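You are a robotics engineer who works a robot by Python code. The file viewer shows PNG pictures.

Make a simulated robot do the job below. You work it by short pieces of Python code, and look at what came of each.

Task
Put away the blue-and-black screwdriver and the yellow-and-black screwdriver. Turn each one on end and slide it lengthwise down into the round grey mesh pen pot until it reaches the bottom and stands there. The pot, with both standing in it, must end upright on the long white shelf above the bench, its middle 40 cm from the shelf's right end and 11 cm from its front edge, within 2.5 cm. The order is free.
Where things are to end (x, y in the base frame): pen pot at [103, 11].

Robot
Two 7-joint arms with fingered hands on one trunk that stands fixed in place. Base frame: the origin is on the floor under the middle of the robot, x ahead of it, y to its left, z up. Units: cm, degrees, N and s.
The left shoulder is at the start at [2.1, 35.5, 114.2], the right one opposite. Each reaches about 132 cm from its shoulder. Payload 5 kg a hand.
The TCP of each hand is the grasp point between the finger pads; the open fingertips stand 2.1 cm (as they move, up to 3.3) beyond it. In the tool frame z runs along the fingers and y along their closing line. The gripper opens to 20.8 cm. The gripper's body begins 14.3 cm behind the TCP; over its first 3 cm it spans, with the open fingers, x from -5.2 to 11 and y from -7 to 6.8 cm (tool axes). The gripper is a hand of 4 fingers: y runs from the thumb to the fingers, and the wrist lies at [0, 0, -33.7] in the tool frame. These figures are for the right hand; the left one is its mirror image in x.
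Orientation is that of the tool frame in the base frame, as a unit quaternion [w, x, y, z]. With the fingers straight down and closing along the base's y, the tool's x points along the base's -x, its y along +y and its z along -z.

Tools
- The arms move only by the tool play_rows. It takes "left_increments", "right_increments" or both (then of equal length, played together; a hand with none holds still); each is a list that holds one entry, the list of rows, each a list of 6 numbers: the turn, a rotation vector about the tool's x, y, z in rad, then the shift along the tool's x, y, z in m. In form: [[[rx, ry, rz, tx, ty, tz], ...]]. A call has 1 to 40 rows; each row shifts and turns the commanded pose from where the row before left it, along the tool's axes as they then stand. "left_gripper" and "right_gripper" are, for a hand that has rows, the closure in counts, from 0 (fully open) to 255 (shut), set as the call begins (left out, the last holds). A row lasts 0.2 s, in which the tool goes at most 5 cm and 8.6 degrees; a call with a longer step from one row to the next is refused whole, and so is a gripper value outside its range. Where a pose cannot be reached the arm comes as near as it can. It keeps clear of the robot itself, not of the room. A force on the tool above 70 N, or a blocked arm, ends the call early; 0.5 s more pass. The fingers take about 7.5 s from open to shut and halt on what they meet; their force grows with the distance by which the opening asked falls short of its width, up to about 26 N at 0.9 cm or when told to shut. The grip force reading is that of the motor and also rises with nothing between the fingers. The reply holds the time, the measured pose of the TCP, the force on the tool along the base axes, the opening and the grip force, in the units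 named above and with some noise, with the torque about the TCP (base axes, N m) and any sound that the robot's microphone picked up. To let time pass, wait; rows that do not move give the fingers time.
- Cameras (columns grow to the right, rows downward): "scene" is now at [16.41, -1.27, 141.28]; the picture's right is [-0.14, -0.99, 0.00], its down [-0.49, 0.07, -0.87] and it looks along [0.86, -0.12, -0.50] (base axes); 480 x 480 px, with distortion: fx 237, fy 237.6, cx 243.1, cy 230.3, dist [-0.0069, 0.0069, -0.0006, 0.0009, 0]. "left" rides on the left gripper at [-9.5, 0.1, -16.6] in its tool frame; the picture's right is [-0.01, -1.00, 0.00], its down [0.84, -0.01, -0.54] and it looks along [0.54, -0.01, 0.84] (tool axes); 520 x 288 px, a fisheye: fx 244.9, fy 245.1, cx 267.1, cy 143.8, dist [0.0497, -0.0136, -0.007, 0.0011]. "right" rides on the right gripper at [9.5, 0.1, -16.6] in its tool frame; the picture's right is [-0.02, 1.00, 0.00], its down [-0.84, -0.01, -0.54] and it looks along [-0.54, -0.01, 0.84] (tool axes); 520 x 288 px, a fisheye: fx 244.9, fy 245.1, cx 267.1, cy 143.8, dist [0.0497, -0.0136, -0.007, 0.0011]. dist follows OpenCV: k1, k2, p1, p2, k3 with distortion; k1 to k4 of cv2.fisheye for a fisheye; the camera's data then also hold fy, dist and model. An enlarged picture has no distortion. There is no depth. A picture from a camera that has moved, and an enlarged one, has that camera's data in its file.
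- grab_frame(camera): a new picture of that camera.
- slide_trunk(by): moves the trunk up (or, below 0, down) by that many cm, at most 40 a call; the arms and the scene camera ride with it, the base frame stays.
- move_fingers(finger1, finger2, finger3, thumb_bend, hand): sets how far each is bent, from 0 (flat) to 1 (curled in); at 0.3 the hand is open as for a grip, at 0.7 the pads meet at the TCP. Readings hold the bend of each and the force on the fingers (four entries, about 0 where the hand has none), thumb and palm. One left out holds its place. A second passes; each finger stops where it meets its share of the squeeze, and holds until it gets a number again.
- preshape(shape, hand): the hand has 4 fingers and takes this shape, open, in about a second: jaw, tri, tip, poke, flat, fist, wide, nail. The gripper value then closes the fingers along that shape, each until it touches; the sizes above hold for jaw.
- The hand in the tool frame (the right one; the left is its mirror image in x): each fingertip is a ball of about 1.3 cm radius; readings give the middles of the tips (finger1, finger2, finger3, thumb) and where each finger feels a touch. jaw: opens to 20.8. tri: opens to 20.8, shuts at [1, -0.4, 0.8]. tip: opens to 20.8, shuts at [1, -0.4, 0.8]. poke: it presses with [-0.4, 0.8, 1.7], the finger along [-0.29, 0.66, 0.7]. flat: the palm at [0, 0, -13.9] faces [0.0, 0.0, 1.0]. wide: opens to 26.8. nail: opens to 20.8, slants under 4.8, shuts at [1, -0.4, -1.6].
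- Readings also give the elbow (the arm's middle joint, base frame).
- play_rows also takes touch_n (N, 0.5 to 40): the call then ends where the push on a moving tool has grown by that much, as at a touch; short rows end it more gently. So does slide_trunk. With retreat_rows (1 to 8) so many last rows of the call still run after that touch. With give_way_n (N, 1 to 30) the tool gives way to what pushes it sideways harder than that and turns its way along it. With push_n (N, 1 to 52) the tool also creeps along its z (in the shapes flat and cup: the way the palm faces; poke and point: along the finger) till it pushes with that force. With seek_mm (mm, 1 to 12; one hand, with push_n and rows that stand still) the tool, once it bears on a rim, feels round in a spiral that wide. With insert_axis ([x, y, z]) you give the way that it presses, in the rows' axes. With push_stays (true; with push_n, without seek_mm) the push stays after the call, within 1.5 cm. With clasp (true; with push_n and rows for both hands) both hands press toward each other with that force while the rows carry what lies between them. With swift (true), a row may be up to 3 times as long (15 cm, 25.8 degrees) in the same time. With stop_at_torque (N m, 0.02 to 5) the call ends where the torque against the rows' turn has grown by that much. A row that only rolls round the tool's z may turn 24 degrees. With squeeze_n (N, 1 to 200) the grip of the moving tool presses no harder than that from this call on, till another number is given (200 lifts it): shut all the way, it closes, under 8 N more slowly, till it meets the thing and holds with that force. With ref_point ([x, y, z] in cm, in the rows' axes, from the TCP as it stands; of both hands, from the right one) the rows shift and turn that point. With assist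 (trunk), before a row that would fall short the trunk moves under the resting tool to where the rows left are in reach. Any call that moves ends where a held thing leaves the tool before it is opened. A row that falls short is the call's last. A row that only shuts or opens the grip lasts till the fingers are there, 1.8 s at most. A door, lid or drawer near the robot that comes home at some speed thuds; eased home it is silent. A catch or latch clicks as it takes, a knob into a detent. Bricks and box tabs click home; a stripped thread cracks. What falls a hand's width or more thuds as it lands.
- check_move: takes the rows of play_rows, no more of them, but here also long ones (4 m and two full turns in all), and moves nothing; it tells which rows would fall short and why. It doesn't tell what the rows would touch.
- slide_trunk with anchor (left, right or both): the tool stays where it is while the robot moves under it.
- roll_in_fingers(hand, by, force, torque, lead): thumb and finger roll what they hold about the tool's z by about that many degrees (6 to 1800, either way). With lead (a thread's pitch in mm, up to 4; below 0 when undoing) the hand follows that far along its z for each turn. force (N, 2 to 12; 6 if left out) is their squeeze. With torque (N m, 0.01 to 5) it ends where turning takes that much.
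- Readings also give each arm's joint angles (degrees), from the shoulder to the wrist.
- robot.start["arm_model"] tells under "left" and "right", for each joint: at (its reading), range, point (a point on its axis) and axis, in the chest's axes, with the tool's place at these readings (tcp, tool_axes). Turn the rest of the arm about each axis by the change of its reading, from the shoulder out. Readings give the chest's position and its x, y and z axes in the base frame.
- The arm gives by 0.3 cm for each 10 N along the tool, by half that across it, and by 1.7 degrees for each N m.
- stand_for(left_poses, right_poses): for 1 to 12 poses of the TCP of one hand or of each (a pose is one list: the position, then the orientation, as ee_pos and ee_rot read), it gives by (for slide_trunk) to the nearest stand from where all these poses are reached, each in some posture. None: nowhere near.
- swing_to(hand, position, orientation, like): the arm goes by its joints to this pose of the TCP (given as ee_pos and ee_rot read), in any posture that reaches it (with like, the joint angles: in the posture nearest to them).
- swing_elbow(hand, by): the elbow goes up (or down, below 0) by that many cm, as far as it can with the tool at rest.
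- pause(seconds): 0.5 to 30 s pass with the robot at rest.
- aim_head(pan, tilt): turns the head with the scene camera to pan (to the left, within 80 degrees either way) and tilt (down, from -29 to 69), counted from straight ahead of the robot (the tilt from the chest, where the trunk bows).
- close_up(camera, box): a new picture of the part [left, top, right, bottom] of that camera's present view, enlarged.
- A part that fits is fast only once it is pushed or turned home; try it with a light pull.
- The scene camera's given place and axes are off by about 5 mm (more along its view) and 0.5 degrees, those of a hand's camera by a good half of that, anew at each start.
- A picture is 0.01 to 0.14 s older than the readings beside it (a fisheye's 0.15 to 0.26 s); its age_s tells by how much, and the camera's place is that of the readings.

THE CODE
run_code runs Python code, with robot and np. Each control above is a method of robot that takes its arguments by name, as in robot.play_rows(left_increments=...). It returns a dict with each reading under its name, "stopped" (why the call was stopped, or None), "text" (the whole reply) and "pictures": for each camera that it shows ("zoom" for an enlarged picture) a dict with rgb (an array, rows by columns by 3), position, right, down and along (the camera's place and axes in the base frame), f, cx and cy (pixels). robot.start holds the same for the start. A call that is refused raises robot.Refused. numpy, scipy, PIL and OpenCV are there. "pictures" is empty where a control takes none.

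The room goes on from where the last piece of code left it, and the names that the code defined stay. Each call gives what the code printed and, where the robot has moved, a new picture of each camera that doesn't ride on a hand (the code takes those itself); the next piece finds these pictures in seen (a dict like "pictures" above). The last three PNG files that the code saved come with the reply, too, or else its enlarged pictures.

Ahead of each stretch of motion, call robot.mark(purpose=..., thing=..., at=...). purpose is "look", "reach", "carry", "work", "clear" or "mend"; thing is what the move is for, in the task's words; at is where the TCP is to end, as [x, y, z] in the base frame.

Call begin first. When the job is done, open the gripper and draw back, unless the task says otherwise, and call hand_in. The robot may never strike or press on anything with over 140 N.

Request:
begin()

```text
The code runs in /workdir/runs/start0.
t: 0.0
left_ee_pos: [44.95, 12.86, 152.65]
left_ee_rot: [0.0, 0.032, 0.999, 0.0]
left_wrist_force: [-1.0, 0.1, 0.4]
left_moment: [-0.01, 0.01, 0.01]
left_gripper_width: 20.77
left_gripper_force: 0.1
left_shape: jaw
left_bend: [0.3, 0.3, 0.3, 0.3]
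left_finger forces: [0.0, 0.0, 0.0, 0.0, 0.1, 0.0]
left_fingertips: [[-2.95, 11.68, 0.85], [2.89, 11.73, 0.8], [2.85, -11.64, 0.73], [-2.89, -11.7, 0.75]]
left_joint angles: [167.6, 9.7, -126.0, 64.0, -17.5, 115.2, -48.4]
left_elbow: [15.31, 41.13, 163.05]
right_ee_pos: [57.37, -35.26, 149.02]
right_ee_rot: [0.0, 0.032, 0.999, 0.001]
right_wrist_force: [0.0, -0.7, 0.3]
right_moment: [-0.03, -0.04, 0.02]
right_gripper_width: 20.77
right_gripper_force: 0.0
right_shape: jaw
right_bend: [0.3, 0.3, 0.3, 0.3]
right_finger forces: [0.1, 0.0, 0.0, 0.1, 0.0, 0.0]
right_fingertips: [[2.89, 11.62, 0.95], [-2.87, 11.59, 0.87], [-2.92, -11.6, 0.9], [2.83, -11.71, 0.82]]
right_joint angles: [162.7, 20.3, -138.4, 61.3, -29.5, 115.2, 118.5]
right_elbow: [19.34, -50.8, 159.57]
trunk travel left (down, up): [-51.9, 10.2]
chest position: [0.03, 0.06, 114.15]
chest axes: [[1.0, 0.0, -0.0032], [0.0, 1.0, 0.0], [0.0032, 0.0, 1.0]]
head pan, tilt: [-7.8, 29.9]
at 0 s; pictures: scene
```

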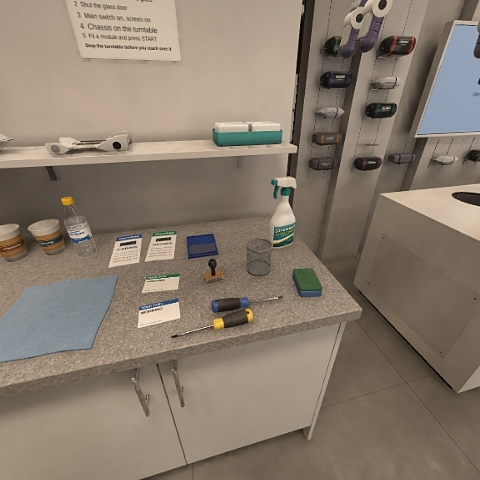

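```python
import json
from PIL import Image
print({k:(v if k not in('pictures',) else list(v.keys())) for k,v in robot.start.items()})
p=robot.start['pictures']['scene']
print({k:v for k,v in p.items() if k!='rgb'})
z=robot.close_up(camera='scene',box=[160,220,330,350])
print(z.keys()); print({k:(v if k!='rgb' else v.shape) for k,v in z['pictures']['zoom'].items()})
z2=robot.close_up(camera='scene',box=[0,80,320,220])
```

```text
{'stopped': None, 'text': 't: 0.0\nleft_ee_pos: [44.95, 12.86, 152.65]\nleft_ee_rot: [0.0, 0.032, 0.999, 0.0]\nleft_wrist_force: [-1.0, 0.1, 0.4]\nleft_moment: [-0.01, 0.01, 0.01]\nleft_gripper_width: 20.77\nleft_gripper_force: 0.1\nleft_shape: jaw\nleft_bend: [0.3, 0.3, 0.3, 0.3]\nleft_finger forces: [0.0, 0.0, 0.0, 0.0, 0.1, 0.0]\nleft_fingertips: [[-2.95, 11.68, 0.85], [2.89, 11.73, 0.8], [2.85, -11.64, 0.73], [-2.89, -11.7, 0.75]]\nleft_joint angles: [167.6, 9.7, -126.0, 64.0, -17.5, 115.2, -48.4]\nleft_elbow: [15.31, 41.13, 163.05]\nright_ee_pos: [57.37, -35.26, 149.02]\nright_ee_rot: [0.0, 0.032, 0.999, 0.001]\nright_wrist_force: [0.0, -0.7, 0.3]\nright_moment: [-0.03, -0.04, 0.02]\nright_gripper_width: 20.77\nright_gripper_force: 0.0\nright_shape: jaw\nright_bend: [0.3, 0.3, 0.3, 0.3]\nright_finger forces: [0.1, 0.0, 0.0, 0.1, 0.0, 0.0]\nright_fingertips: [[2.89, 11.62, 0.95], [-2.87, 11.59, 0.87], [-2.92, -11.6, 0.9], [2.83, -11.71, 0.82]]\nright_joint angles: [162.7, 20.3, -138.4, 61.3, -29.5, 115.2, 118.5]\nright_elbow: [19.34, -50.8, 159.57]\ntrunk travel left (down, up): [-51.9, 10.2]\nchest position: [0.03, 0.06, 114.15]\nchest axes: [[1.0, 0.0, -0.0032], [0.0, 1.0, 0.0], [0.0032, 0.0, 1.0]]\nhead pan, tilt: [-7.8, 29.9]', 't': 0.0, 'left_ee_pos': [44.95, 12.86, 152.65], 'left_ee_rot': [0.0, 0.032, 0.999, 0.0], 'left_wrist_force':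 [-1.0, 0.1, 0.4], 'left_moment': [-0.01, 0.01, 0.01], 'left_gripper_width': 20.77, 'left_gripper_force': 0.1, 'left_shape': 'jaw', 'left_bend': [0.3, 0.3, 0.3, 0.3], 'left_finger forces': [0.0, 0.0, 0.0, 0.0, 0.1, 0.0], 'left_fingertips': [[-2.95, 11.68, 0.85], [2.89, 11.73, 0.8], [2.85, -11.64, 0.73], [-2.89, -11.7, 0.75]], 'left_joint angles': [167.6, 9.7, -126.0, 64.0, -17.5, 115.2, -48.4], 'left_elbow': [15.31, 41.13, 163.05], 'right_ee_pos': [57.37, -35.26, 149.02], 'right_ee_rot': [0.0, 0.032, 0.999, 0.001], 'right_wrist_force': [0.0, -0.7, 0.3], 'right_moment': [-0.03, -0.04, 0.02], 'right_gripper_width': 20.77, 'right_gripper_force': 0.0, 'right_shape': 'jaw', 'right_bend': [0.3, 0.3, 0.3, 0.3], 'right_finger forces': [0.1, 0.0, 0.0, 0.1, 0.0, 0.0], 'right_fingertips': [[2.89, 11.62, 0.95], [-2.87, 11.59, 0.87], [-2.92, -11.6, 0.9], [2.83, -11.71, 0.82]], 'right_joint angles': [162.7, 20.3, -138.4, 61.3, -29.5, 115.2, 118.5], 'right_elbow': [19.34, -50.8, 159.57], 'trunk travel left (down, up)': [-51.9, 10.2], 'chest position': [0.03, 0.06, 114.15], 'chest axes': [[1.0, 0.0, -0.0032], [0.0, 1.0, 0.0], [0.0032, 0.0, 1.0]], 'head pan, tilt': [-7.8, 29.9], 'pictures': ['scene', 'right', 'left'], 'arm_model': {'left': {'at': [167.62, 9.7, -126.02, 64.04, -17.51, 115.16, -48.43], 'range': [[-66.0, 170.0], [-23.0, 147.0], [-147.0, 147.0], [2.0, 144.0], [-164.0, 164.0], [-115.0, 115.0], [-172.0, 172.0]], 'point': [[2.0, 26.86, 0.0], [2.0, 35.53, 0.0], [5.24, 38.11, 14.72], [15.02, 41.15, 49.09], [24.31, 33.33, 58.73], [44.63, 12.76, 72.42], [44.65, 12.76, 66.92]], 'axis': [[0.0, -1.0, 0.0], [-0.9767, 0.0, 0.2145], [-0.2114, -0.1684, -0.9628], [0.7687, 0.5797, -0.2702], [-0.6353, 0.643, -0.4277], [0.7108, 0.7034, 0.0018], [-0.0033, 0.0008, 1.0]], 'slides': [False, False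, False, False, False, False, False], 'tcp': [44.74, 12.74, 38.7], 'tool_axes': [[-0.9979, 0.0651, -0.0033], [0.0651, 0.9979, -0.0005], [0.0033, -0.0008, -1.0]]}, 'right': {'at': [162.7, 20.26, -138.44, 61.26, -29.55, 115.16, 118.5], 'range': [[-66.0, 170.0], [-23.0, 147.0], [-147.0, 147.0], [2.0, 144.0], [-164.0, 164.0], [-115.0, 115.0], [-172.0, 172.0]], 'point': [[2.0, -26.86, 0.0], [2.0, -35.53, 0.0], [6.27, -40.83, 13.69], [19.13, -50.87, 45.63], [30.99, -47.4, 55.0], [57.23, -35.27, 68.69], [57.25, -35.27, 63.19]], 'axis': [[0.0, -1.0, 0.0], [0.9548, 0.0, -0.2973], [0.2789, -0.3463, 0.8957], [-0.5564, 0.7019, 0.4447], [0.8204, 0.3792, 0.428], [-0.419, 0.908, -0.0012], [0.0033, 0.0002, -1.0]], 'slides': [False, False, False, False, False, False, False], 'tcp': [57.34, -35.27, 34.97], 'tool_axes': [[-0.9979, 0.0651, -0.0033], [0.0651, 0.9979, 0.0004], [0.0033, 0.0002, -1.0]]}}}
{'position': array([ 16.41,  -1.27, 141.28]), 'right': array([-0.1358, -0.9907,  0.    ]), 'down': array([-0.4932,  0.0676, -0.8673]), 'along': array([ 0.8592, -0.1178, -0.4978]), 'f': 237.0, 'cx': 243.1, 'cy': 230.3, 'fy': 237.6, 'dist': array([-0.0069,  0.0069, -0.0006,  0.0009,  0.    ]), 'model': 'radial', 'age_s': 0.052}
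dict_keys(['stopped', 'text', '2.82 times; it has an f, cx and cy of its own', 'pictures'])
{'position': array([ 16.41,  -1.27, 141.28]), 'right': array([-0.1358, -0.9907,  0.    ]), 'down': array([-0.4932,  0.0676, -0.8673]), 'along': array([ 0.8592, -0.1178, -0.4978]), 'f': 667.7, 'cx': 234.9, 'cy': 85.6, 'age_s': 0.052, 'rgb': (480, 480, 3)}
at 0 s; pictures: 002_zoom.png, 003_zoom.png
```

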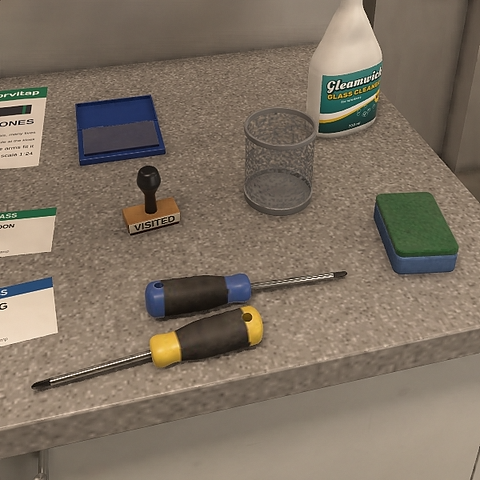

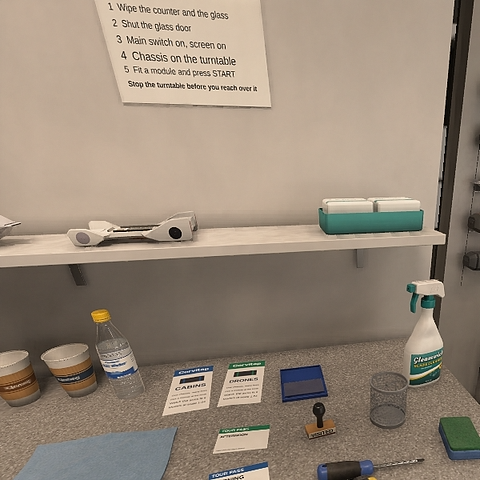

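```python
import cv2
def save(p,name,s=1):
    im=Image.fromarray(p['rgb'])
    if s!=1: im=im.resize((int(im.width*s),int(im.height*s)),Image.LANCZOS)
    im.save(name)
L0=robot.grab_frame(camera='left')['pictures']['left']
R0=robot.grab_frame(camera='right')['pictures']['right']
S0=robot.grab_frame(camera='scene')['pictures']['scene']
for p in (L0,R0): print({k:v for k,v in p.items() if k!='rgb'})
save(L0,'L0.png',2);save(R0,'R0.png',2);save(S0,'S0.png',2)
```

```text
{'position': array([ 54.32,  12.1 , 169.21]), 'right': array([-4.950e-02, -9.988e-01,  5.000e-04]), 'down': array([-0.8416,  0.042 ,  0.5385]), 'along': array([-0.5378,  0.0261, -0.8426]), 'f': 244.9, 'cx': 267.1, 'cy': 143.8, 'fy': 245.1, 'dist': array([ 0.0497, -0.0136, -0.007 ,  0.0011]), 'model': 'fisheye', 'age_s': 0.201}
{'position': array([ 48.07, -34.63, 165.44]), 'right': array([0.0802, 0.9968, 0.002 ]), 'down': array([ 0.8392, -0.0686,  0.5396]), 'along': array([ 0.538 , -0.0415, -0.842 ]), 'f': 244.9, 'cx': 267.1, 'cy': 143.8, 'fy': 245.1, 'dist': array([ 0.0497, -0.0136, -0.007 ,  0.0011]), 'model': 'fisheye', 'age_s': 0.219}
at 0 s; pictures: L0.png, R0.png, S0.png
```

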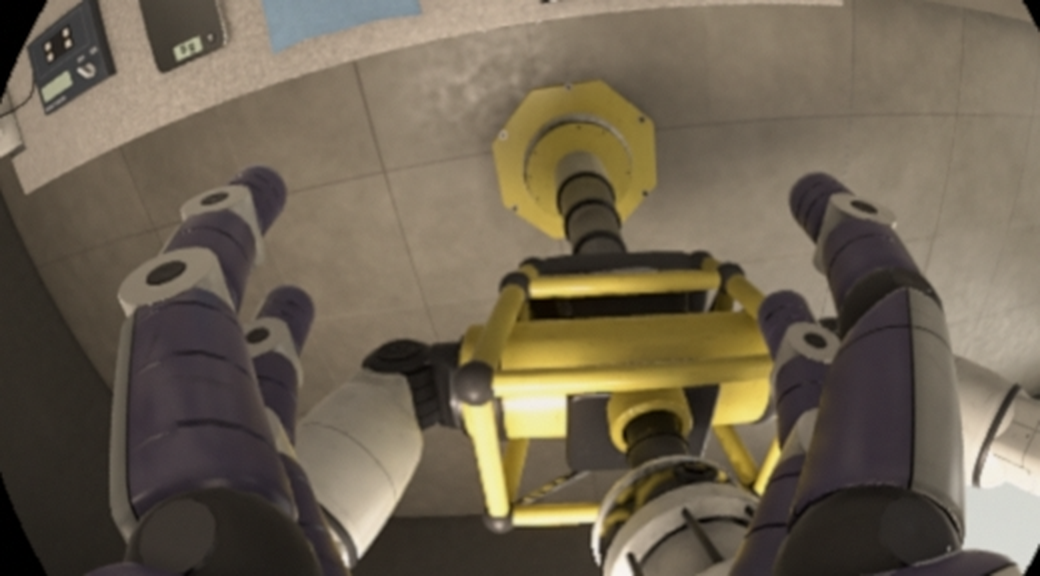

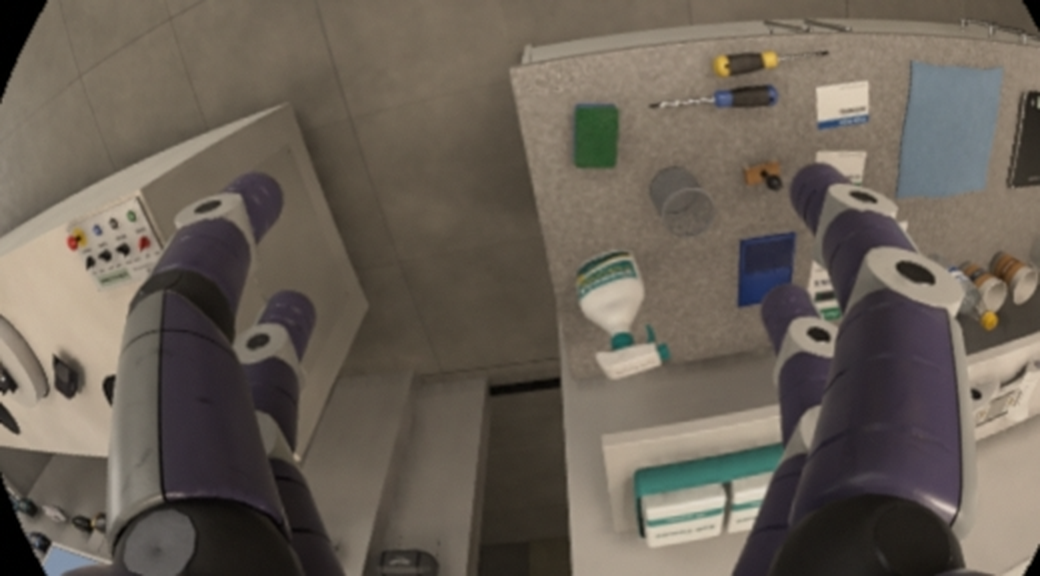

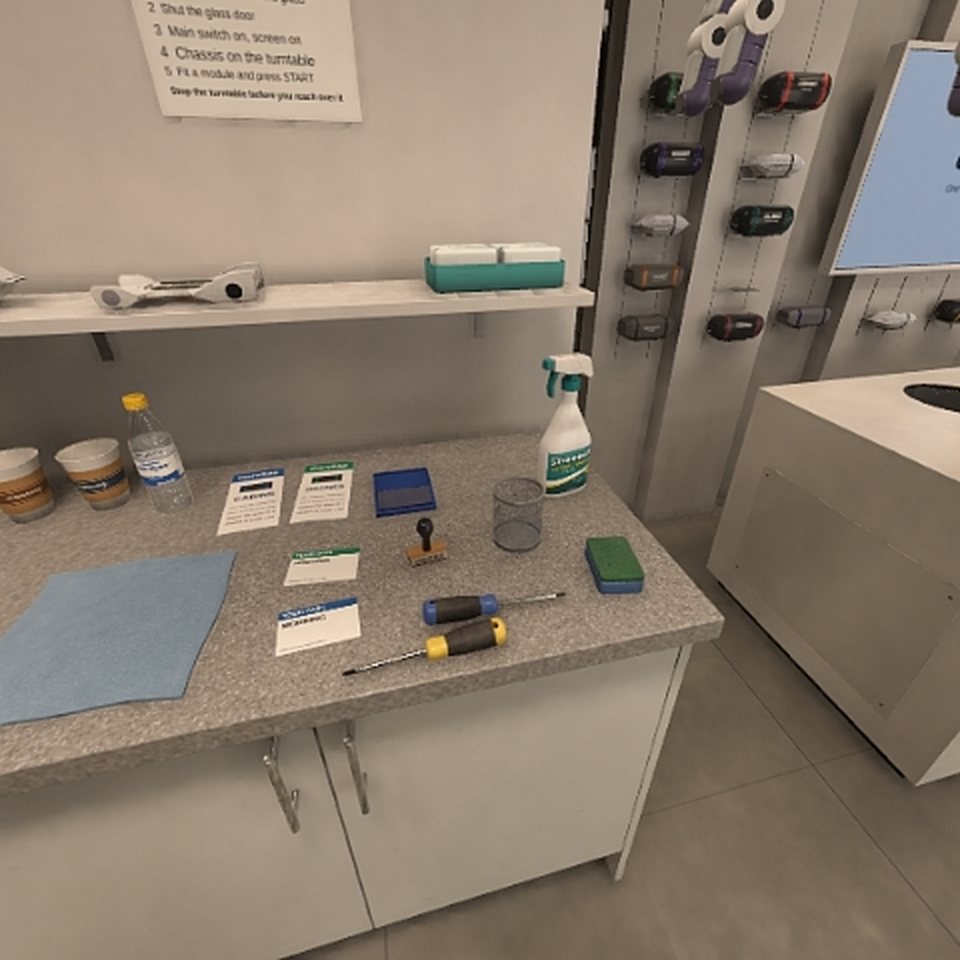

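```python
def zoom(cam,box,name,s=2):
    p=robot.close_up(camera=cam,box=box)['pictures']['zoom']; save(p,name,s); return p
ZR1=zoom('right',[310,10,430,130],'ZR1.png')
ZS1=zoom('scene',[165,230,295,360],'ZS1.png')
print(ZR1['rgb'].shape,{k:v for k,v in ZR1.items() if k!='rgb'})
```

```text
(520, 520, 3) {'position': array([ 48.07, -34.63, 165.44]), 'right': array([0.0802, 0.9968, 0.002 ]), 'down': array([ 0.8392, -0.0686,  0.5396]), 'along': array([ 0.538 , -0.0415, -0.842 ]), 'f': 761.3, 'cx': -134.8, 'cy': 550.1, 'age_s': 0.219}
at 0 s; pictures: ZR1.png, ZS1.png
```

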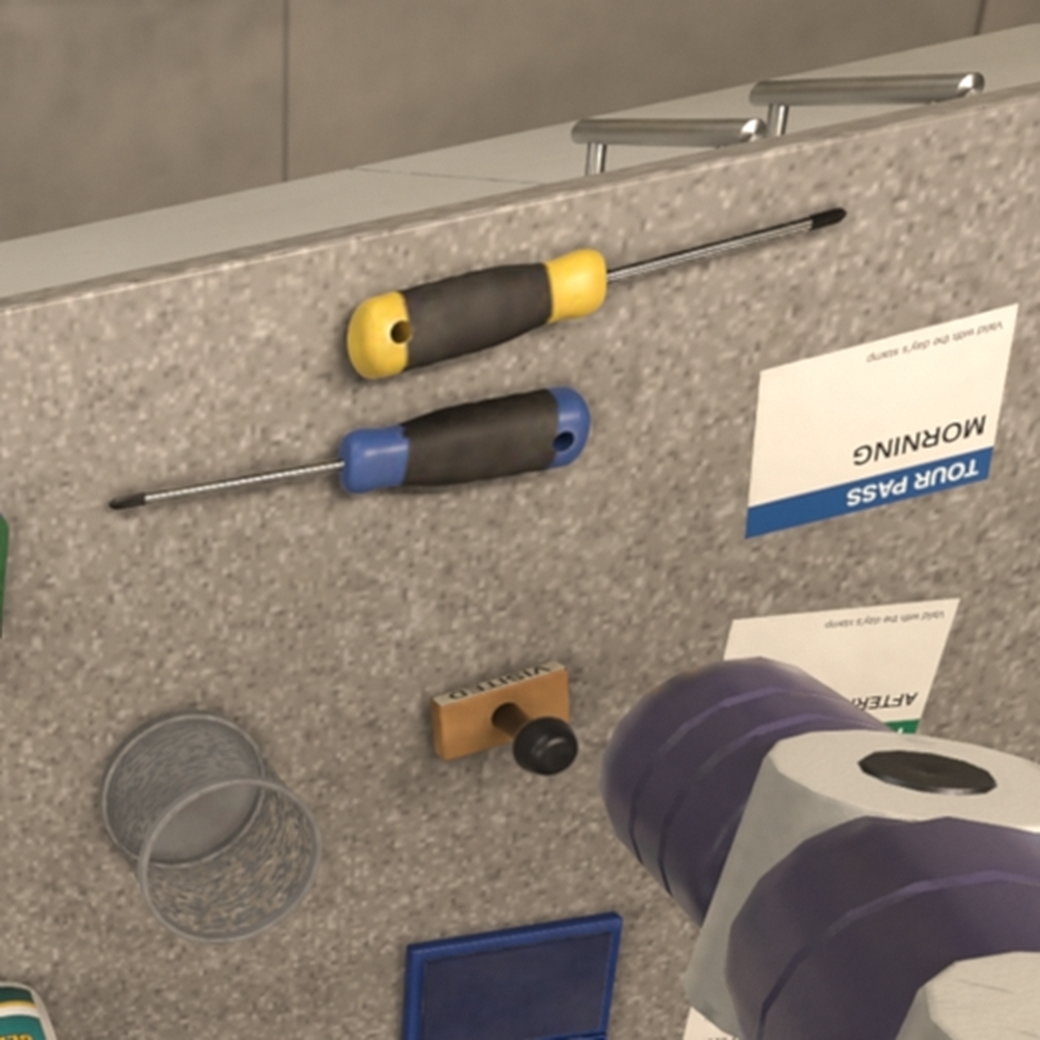

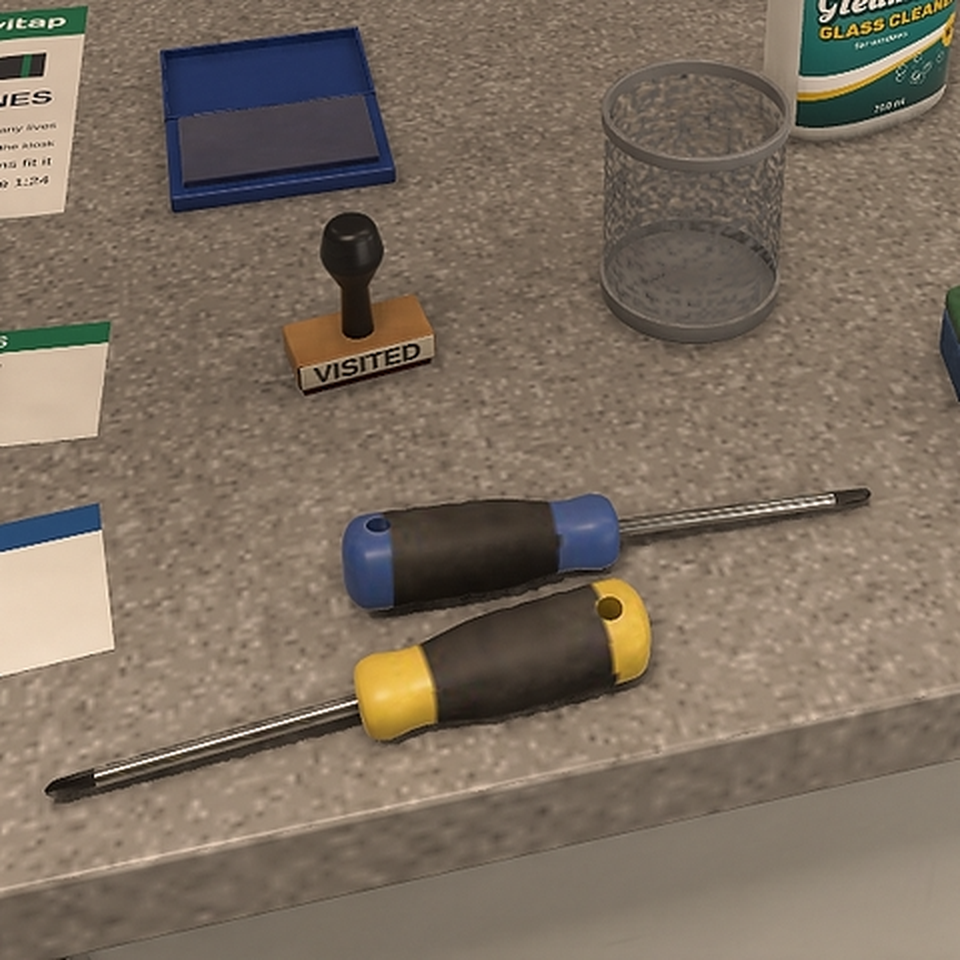

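```python
np.set_printoptions(precision=2,suppress=True)
def ray(p,u,v,s=1):
    u=(u+0.5)/s-0.5; v=(v+0.5)/s-0.5
    fy=p.get('fy',p['f'])
    if 'dist' in p:
        K=np.array([[p['f'],0,p['cx']],[0,fy,p['cy']],[0,0,1.]])
        pt=np.array([[[u,v]]],float)
        if p['model']=='fisheye': x,y=cv2.fisheye.undistortPoints(pt,K,np.array(p['dist'],float))[0,0]
        else: x,y=cv2.undistortPoints(pt,K,np.array(p['dist'],float))[0,0]
    else: x=(u-p['cx'])/p['f']; y=(v-p['cy'])/fy
    d=np.array(p['along'])+x*np.array(p['right'])+y*np.array(p['down'])
    return np.array(p['position'],float),d/np.linalg.norm(d)
def tri(*rs):
    A=np.zeros((3,3));b=np.zeros(3)
    for o,d in rs:
        M=np.eye(3)-np.outer(d,d);A+=M;b+=M@o
    X=np.linalg.solve(A,b)
    return X,[round(float(np.linalg.norm(np.cross(X-o,d))),2) for o,d in rs]
def onz(r,z):
    o,d=r; return o+d*(z-o[2])/d[2]
def proj(p,X,s=1):
    X=np.atleast_2d(np.array(X,float))-p['position']
    c=np.stack([X@p['right'],X@p['down'],X@p['along']],1)
    fy=p.get('fy',p['f']);K=np.array([[p['f'],0,p['cx']],[0,fy,p['cy']],[0,0,1.]])
    if 'dist' in p and p['model']=='fisheye': uv=cv2.fisheye.projectPoints(c[None],np.zeros(3),np.zeros(3),K,np.array(p['dist'],float))[0][0]
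    else: uv=cv2.projectPoints(c,np.zeros(3),np.zeros(3),K,np.array(p.get('dist',np.zeros(5)),float))[0][:,0]
    return (uv+0.5)*s-0.5
pts={'ytip':((846,213),(46,791)),'yneck':((607,277),(358,708)),'yhole':((401,331),(609,607)),'yend':((348,340),(651,626)),
'btip':((110,505),(871,493)),'bneck':((343,464),(619,527)),'bhole':((564,440),(377,524)),'bend':((591,424),(343,562)),
'card1':((746,538),(100,504)),'card2':((761,371),(114,649)),'card3':((733,619),(97,436)),'pad':((408,945),(395,171)),'pad2':((620,913),(173,201)),
'potbot':((185,789),(691,279)),'pottop':((229,860),(697,112)),'knob':((546,745),(352,243))}
P={}
for k,(a,b) in pts.items():
    P[k],e=tri(ray(ZR1,*a,2),ray(ZS1,*b,2)); print(k,P[k],e)
ZR2=zoom('right',[290,180,410,288],'ZR2.png')
ZS2=zoom('scene',[195,95,315,185],'ZS2.png')
ZS3=zoom('scene',[100,95,230,185],'ZS3.png')
```

```text
ytip [54.64 11.19 91.79] [0.59, 0.59]
yneck [56.03  1.29 92.5 ] [0.76, 0.76]
yhole [57.28 -7.51 94.3 ] [0.52, 0.52]
yend [57.68 -9.07 92.64] [0.5, 0.5]
btip [ 63.81 -18.71  91.52] [0.59, 0.59]
bneck [62.7  -8.63 92.36] [0.64, 0.64]
bhole [62.18  0.17 94.24] [0.55, 0.55]
bend [61.74  1.59 93.16] [0.72, 0.72]
card1 [67.79 10.94 91.13] [0.69, 0.69]
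card2 [60.6   9.7  91.17] [0.62, 0.62]
card3 [71.61 11.42 91.09] [0.66, 0.66]
pad [87.91 -1.48 91.49] [0.59, 0.59]
pad2 [86.77  9.27 91.65] [0.68, 0.68]
potbot [ 77.92 -14.28  91.38] [0.74, 0.74]
pottop [ 78.01 -14.39 100.27] [0.59, 0.59]
knob [74.84  0.59 97.25] [0.6, 0.6]
at 0 s; pictures: ZR2.png, ZS2.png, ZS3.png
```

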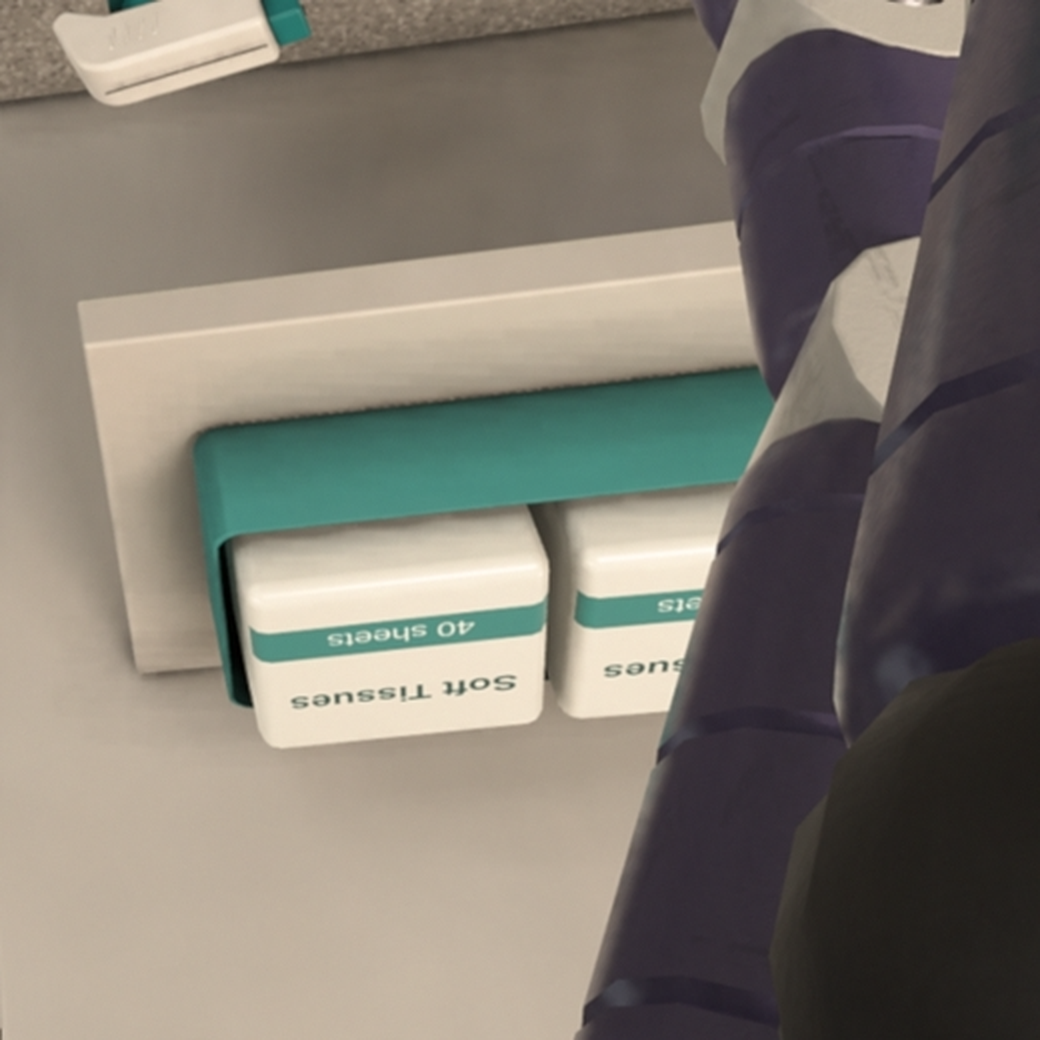

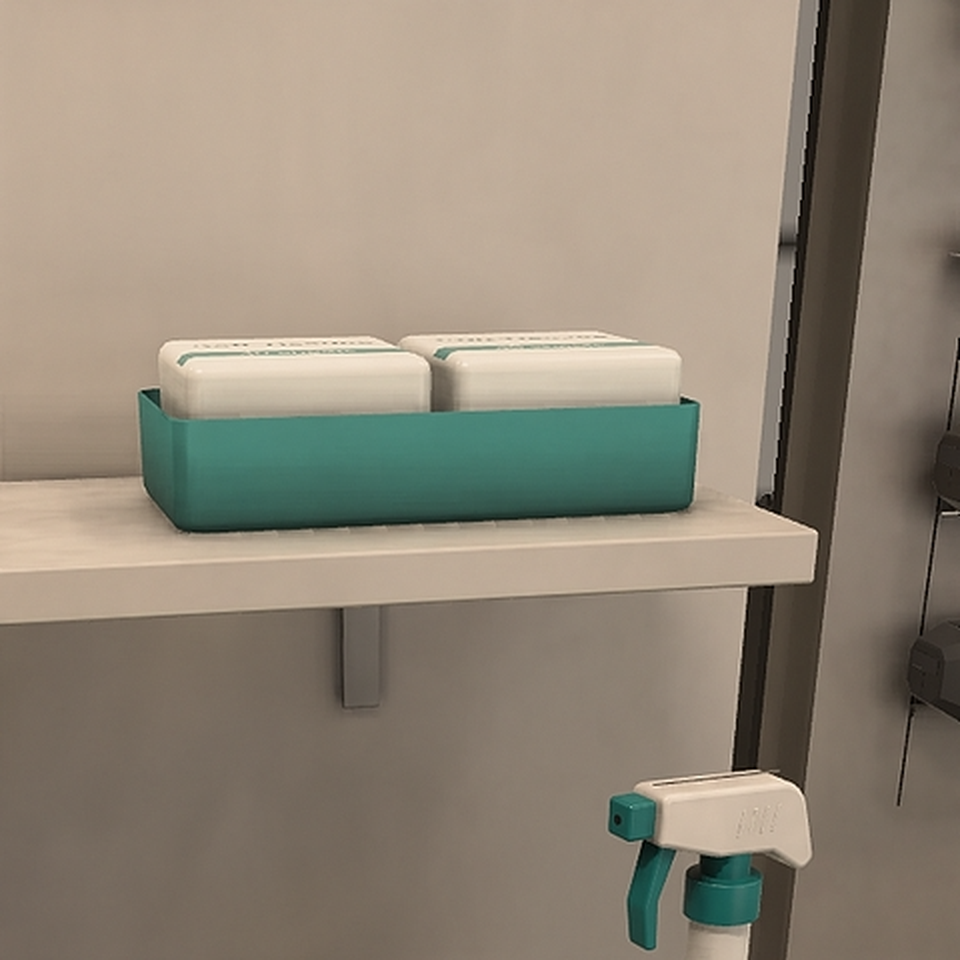

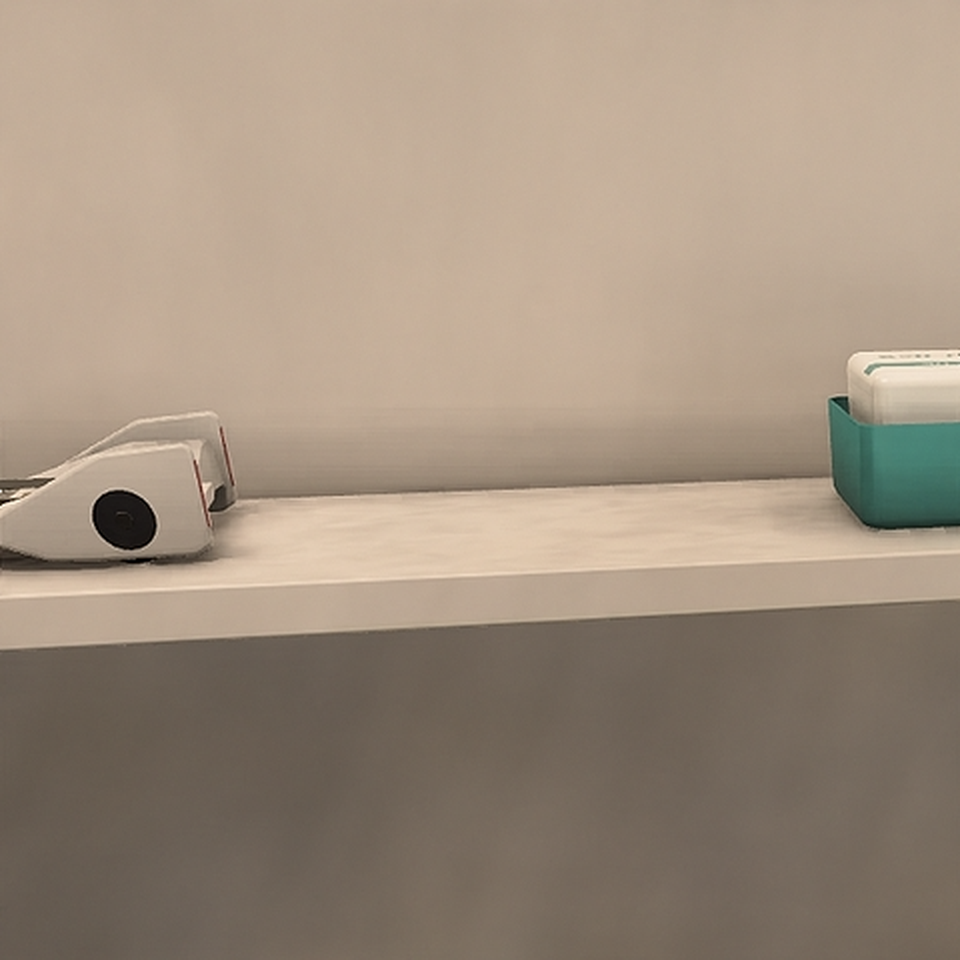

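```python
for k,(a,b) in {'sh_top':((84,346),(817,529)),'sh_bot':((79,303),(813,582)),'trayFR':((222,540),(698,403))}.items():
    P[k],e=tri(ray(ZR2,*a,2),ray(ZS2,*b,2)); print(k,P[k],e)
zs=P['sh_top'][2]
print('back corner',onz(ray(ZR2,139,673,2),zs),'front',onz(ray(ZR2,738,266,2),zs))
for uv in [(0,597),(480,575),(959,552),(240,500),(828,477),(213,557),(870,527)]: print(uv,onz(ray(ZS3,*uv,2),zs))
# pot
for uv in [(139,860),(321,855),(229,778),(225,941)]: print('rimR',onz(ray(ZR1,*uv,2),100.3))
for uv in [(601,112),(794,112),(697,61),(697,164)]: print('rimS',onz(ray(ZS1,*uv,2),100.3))
for uv in [(102,795),(267,785),(190,711),(180,868)]: print('botR',onz(ray(ZR1,*uv,2),91.4))
# handles
for n,uvs in {'y':[(470,270),(487,347),(401,291),(410,370),(545,263),(553,323),(585,249),(592,313)],'b':[(480,400),(487,481),(553,388),(553,469),(403,424),(405,486),(360,431),(362,493)]}.items():
    Q=[onz(ray(ZR1,*uv,2),92.7) for uv in uvs]
    for i in range(0,8,2): print(n,(Q[i]+Q[i+1])/2,np.linalg.norm(Q[i]-Q[i+1]))
print('edge',onz(ray(ZR1,0,312,2),91),onz(ray(ZR1,1039,88,2),91))
print('corner',tri(ray(R0,511,70,2),ray(S0,723,620,2)))
print('sponge',tri(ray(R0,596,137,2),ray(S0,614,558,2)))
print('spray nozzle',tri(ray(R0,665,352,2),ray(S0,547,364,2)),tri(ray(R0,622,341,2),ray(S0,571,383,2)))
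```

```text
sh_top [ 96.95 -30.27 126.35] [0.55, 0.55]
sh_bot [ 97.04 -30.28 124.22] [0.66, 0.66]
trayFR [101.92 -26.05 130.89] [0.69, 0.69]
back corner [119.64 -27.45 126.35] front [ 95.16  -6.79 126.35]
(0, 597) [ 88.84  29.21 126.35]
(480, 575) [ 90.36  11.77 126.35]
(959, 552) [ 92.26  -7.52 126.35]
(240, 500) [109.23  25.71 126.35]
(828, 477) [112.09  -2.5  126.35]
(213, 557) [ 95.45  23.27 126.35]
(870, 527) [ 98.28  -4.06 126.35]
rimR [ 78.07 -18.01 100.3 ]
rimR [ 78.5   -9.66 100.3 ]
rimR [ 74.4  -14.24 100.3 ]
rimR [ 82.6  -13.65 100.3 ]
rimS [ 77.83 -10.68 100.3 ]
rimS [ 76.72 -18.82 100.3 ]
rimS [ 81.33 -15.53 100.3 ]
rimS [ 73.51 -13.99 100.3 ]
botR [ 78.4  -17.85  91.4 ]
botR [78.54 -9.49 91.4 ]
botR [ 74.33 -13.72  91.4 ]
botR [ 82.8  -13.55  91.4 ]
y [57.22 -3.26 92.7 ] 3.284148115286918
y [57.82 -6.23 92.7 ] 3.237078894797895
y [56.85 -0.39 92.7 ] 2.4639022812790388
y [56.53  1.18 92.7 ] 2.5966393129216048
b [62.56 -2.08 92.7 ] 3.557280109992316
b [62.3  0.9 92.7] 3.4592086749214728
b [62.87 -5.51 92.7 ] 2.6808999858122666
b [63.02 -7.39 92.7 ] 2.682988272087082
edge [ 55.87 -23.33  91.  ] [51.1  18.79 91.  ]
corner (array([ 57.18, -39.05,  90.37]), [0.42, 0.42])
sponge (array([ 67.74, -27.18,  93.62]), [0.37, 0.37])
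spray nozzle (array([ 90.37, -21.03, 116.49]), [0.53, 0.53]) (array([ 91.51, -26.  , 112.35]), [0.3, 0.3])
at 0 s; pictures: none, as the robot has not moved
```

```python
from scipy.spatial.transform import Rotation as Rot, Slerp, RotationSpline
from scipy.interpolate import CubicSpline, PchipInterpolator
def q2R(q): return Rot.from_quat([q[1],q[2],q[3],q[0]]).as_matrix()
def R2q(R):
    q=Rot.from_matrix(R).as_quat(); return [q[3],q[0],q[1],q[2]]
def unit(v): v=np.array(v,float); return v/np.linalg.norm(v)
def Rxz(x,z):
    x=unit(x); z=np.array(z,float); z=unit(z-x*(z@x)); return np.stack([x,np.cross(z,x),z],1)
def az(a): return np.array([np.cos(np.radians(a)),np.sin(np.radians(a)),0])
UP=np.array([0,0,1.])
last=robot.start
def pose(r=None,h='left'):
    r=r or last; return np.array(r[h+'_ee_pos'],float),q2R(r[h+'_ee_rot'])
def to_rows(ps):
    rows=[]
    for (p0,R0_),(p1,R1) in zip(ps[:-1],ps[1:]):
        rows.append([float(v) for v in np.r_[Rot.from_matrix(R0_.T@R1).as_rotvec(),R0_.T@(p1-p0)/100]])
    return rows
def path(way,n=None,vmax=3.5,wmax=6.5,ease=True):
    ps=np.array([w[0] for w in way],float); Rs=Rot.from_matrix([w[1] for w in way])
    d=[max(np.linalg.norm(ps[i+1]-ps[i])/vmax,np.degrees((Rs[i].inv()*Rs[i+1]).magnitude())/wmax,1e-3) for i in range(len(way)-1)]
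    t=np.r_[0,np.cumsum(d)]
    if n is None: n=int(np.ceil(t[-1]*1.3))+2
    u=(np.arange(n)+0.5)/n
    v=np.minimum(1,np.minimum(u,1-u)/0.2+0.1) if ease else np.ones(n)
    s=np.clip(np.r_[0,np.cumsum(v)]/v.sum()*t[-1],0,t[-1])
    pp=PchipInterpolator(t,ps)(s)
    RR=(RotationSpline(t,Rs) if len(way)>2 else Slerp(t,Rs))(s).as_matrix()
    return list(zip(pp,RR))
def stats(rows):
    a=np.array(rows); return len(rows),round(np.degrees(np.linalg.norm(a[:,:3],axis=1).max()),2),round(100*np.linalg.norm(a[:,3:],axis=1).max(),2)
def show(r):
    print('stopped:',r['stopped'])
    print('\n'.join(l for l in r['text'].split('\n') if not l.startswith(('right_','chest axes','head pan','trunk travel'))))
def play(ps,extra=0,**kw):
    global last
    rows=to_rows(ps)+[[0.]*6]*extra
    last=robot.play_rows(left_increments=[rows],**kw); show(last)
    p,R=pose(); print('err',p-ps[-1][0],np.degrees(Rot.from_matrix(R@ps[-1][1].T).as_rotvec()))
    return last
def check(ps):
    r=robot.check_move(left_increments=[to_rows(ps)]); print(r['text']); return r
ydir=unit((P['ytip']-P['yend'])*[1,1,0]); bdir=unit((P['btip']-P['bend'])*[1,1,0])
Ry=Rxz(ydir,-UP); Rb=Rxz(bdir,-UP)
gy=np.array([57.2,-4.6,94.]); gb=np.array([62.3,-2,94.])
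pot=np.array([78.1,-14.0,91])
def Rins(lean,ldir,haz):
    a=np.radians(lean); return Rxz(-(UP*np.cos(a)+az(ldir)*np.sin(a)),az(haz))
seq=[pose(),(gy+[0,0,9],Ry),(gy,Ry),(gy+[0,0,10],Ry),(pot+[0,0,29],Rins(5,-95,-20)),(pot+az(-95)*4.6+[0,0,14.5],Rins(31,-95,-20)),(pot+az(-95)*4.6+[-8,3,17],Rins(31,-95,-20)),
(gb+[0,0,12],Rb),(gb,Rb),(gb+[0,0,10],Rb),(pot+[0,3,29],Rins(5,70,-5)),(pot+az(70)*4.6+[0,0,14.5],Rins(31,70,-5)),(pot+[0,0,5.3],Rins(15,-12,-12)),(pot+[0,0,42],Rins(15,-12,-12)),(np.array([103,11,131.]),Rins(15,-5,-5))]
for k in (3,6,9,12,15):
    try: r=check(seq[:k])
    except Exception as e: print(k,e)
print(r.keys())
```

```text
every row is in reach
left fingertips at the last pose, as now bent (base frame): [[69.2, -5.9, 93.3], [68.3, -0.2, 93.3], [45.2, -3.6, 93.3], [46.0, -9.4, 93.3]]
every row is in reach
left fingertips at the last pose, as now bent (base frame): [[81.8, -11.0, 113.9], [82.0, -8.0, 108.9], [75.1, -27.0, 97.2], [74.8, -30.0, 102.1]]
every row is in reach
left fingertips at the last pose, as now bent (base frame): [[50.3, -0.5, 93.3], [50.9, -6.2, 93.3], [74.2, -3.9, 93.3], [73.6, 1.9, 93.3]]
every row is in reach
left fingertips at the last pose, as now bent (base frame): [[81.8, 1.5, 102.1], [80.8, -1.3, 97.1], [79.0, -21.5, 108.9], [80.0, -18.7, 113.9]]
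every row is in reach
left fingertips at the last pose, as now bent (base frame): [[105.5, 22.3, 133.7], [104.0, 22.5, 128.1], [102.0, -0.8, 128.1], [103.5, -1.0, 133.7]]
dict_keys(['stopped', 'text', 'every row is in reach', 'left fingertips at the last pose, as now bent (base frame)', 'pictures'])
at 0 s; pictures: scene
```

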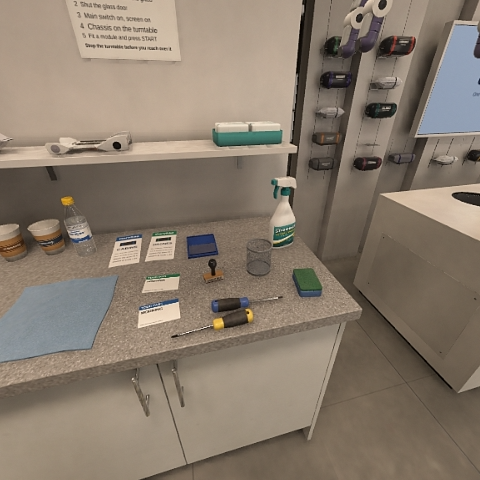

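```python
ZSp=zoom('scene',[229,228,289,288],'ZSp.png')
ZRp=zoom('right',[315,76,367,126],'ZRp.png')
ZRh=zoom('right',[348,16,398,66],'ZRh.png')
```

```text
at 0 s; pictures: ZSp.png, ZRp.png, ZRh.png
```

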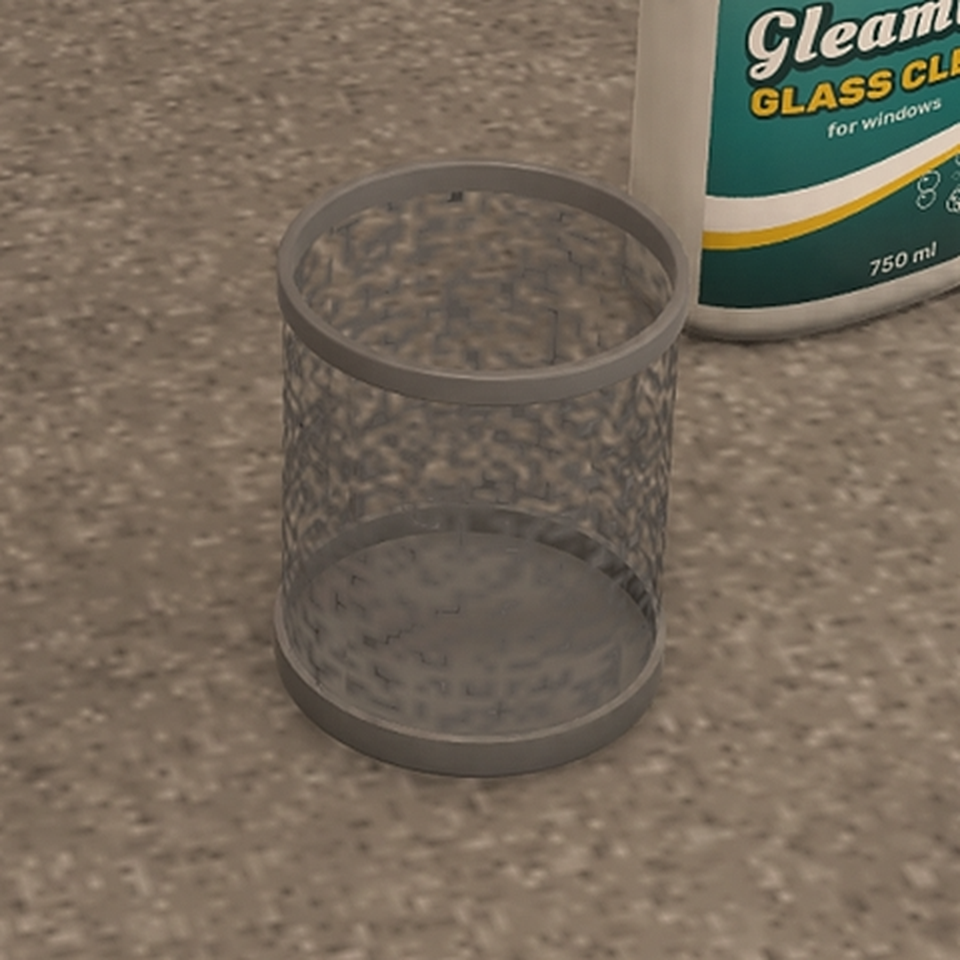

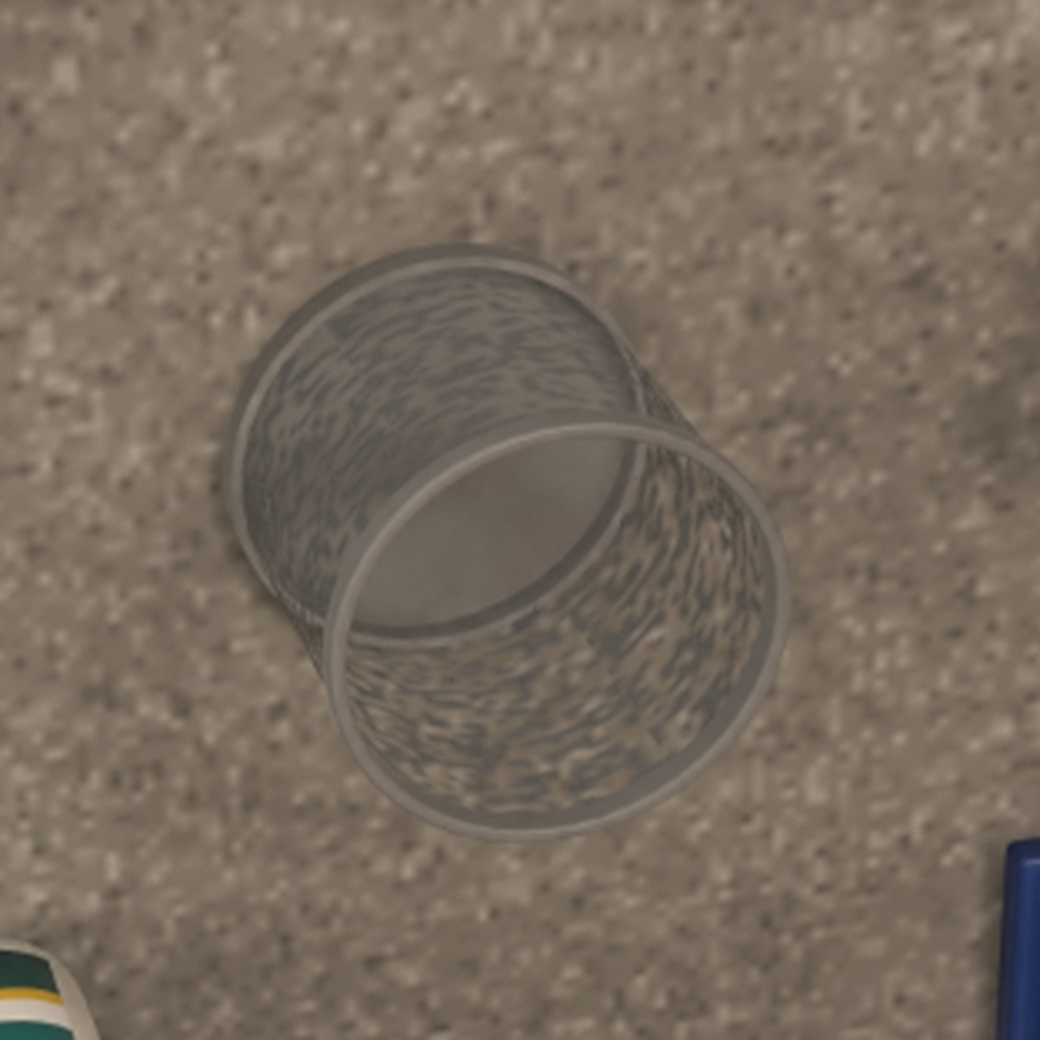

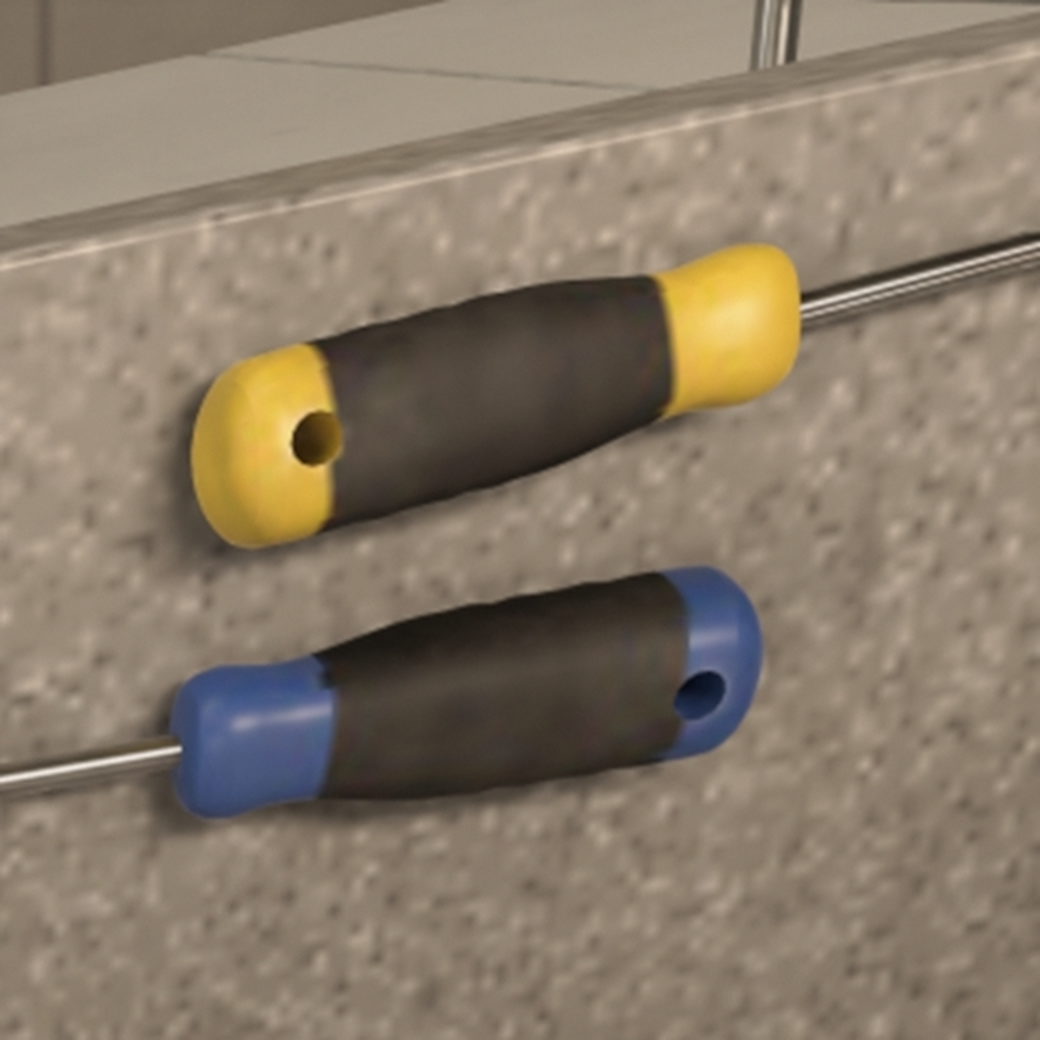

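```python
robot.mark(purpose='reach',thing='yellow-and-black screwdriver',at=[57.2,-4.6,94.2])
ps=path([pose(),(np.array([57.2,-4.4,103.]),Ry)],n=26)
print(stats(to_rows(ps)))
play(ps,left_gripper=205)
L1=robot.grab_frame(camera='left')['pictures']['left']; save(L1,'L1.png',2)
ZL1=zoom('left',[150,20,390,260],'ZL1.png')
ZR3=zoom('right',[330,0,450,110],'ZR3.png')
```

```text
(26, np.float64(3.57), np.float64(2.47))
stopped: None
t: 5.7
left_ee_pos: [57.22, -4.56, 102.95]
left_ee_rot: [0.0, 0.652, 0.758, 0.001]
left_wrist_force: [0.6, 0.2, -0.2]
left_moment: [-0.03, -0.02, 0.0]
left_gripper_width: 4.13
left_gripper_force: 0.1
left_shape: jaw
left_bend: [0.62, 0.62, 0.62, 0.62]
left_finger forces: [0.0, 0.0, 0.0, 0.1, 0.0, 0.0]
left_fingertips: [[-2.87, 3.36, 0.83], [2.9, 3.28, 0.79], [2.86, -3.3, 0.85], [-2.87, -3.31, 0.8]]
left_joint angles: [130.0, 7.9, -110.7, 94.8, -50.6, 76.1, -97.0]
left_elbow: [42.1, 38.95, 145.58]
left joints allow a turn about the tool's z of: [80.0, -180.0]
chest position: [0.05, 0.06, 114.15]
err [ 0.02 -0.16 -0.05] [ 0.09 -0.07  0.07]
at 6 s; pictures: scene, L1.png, ZL1.png, ZR3.png
```

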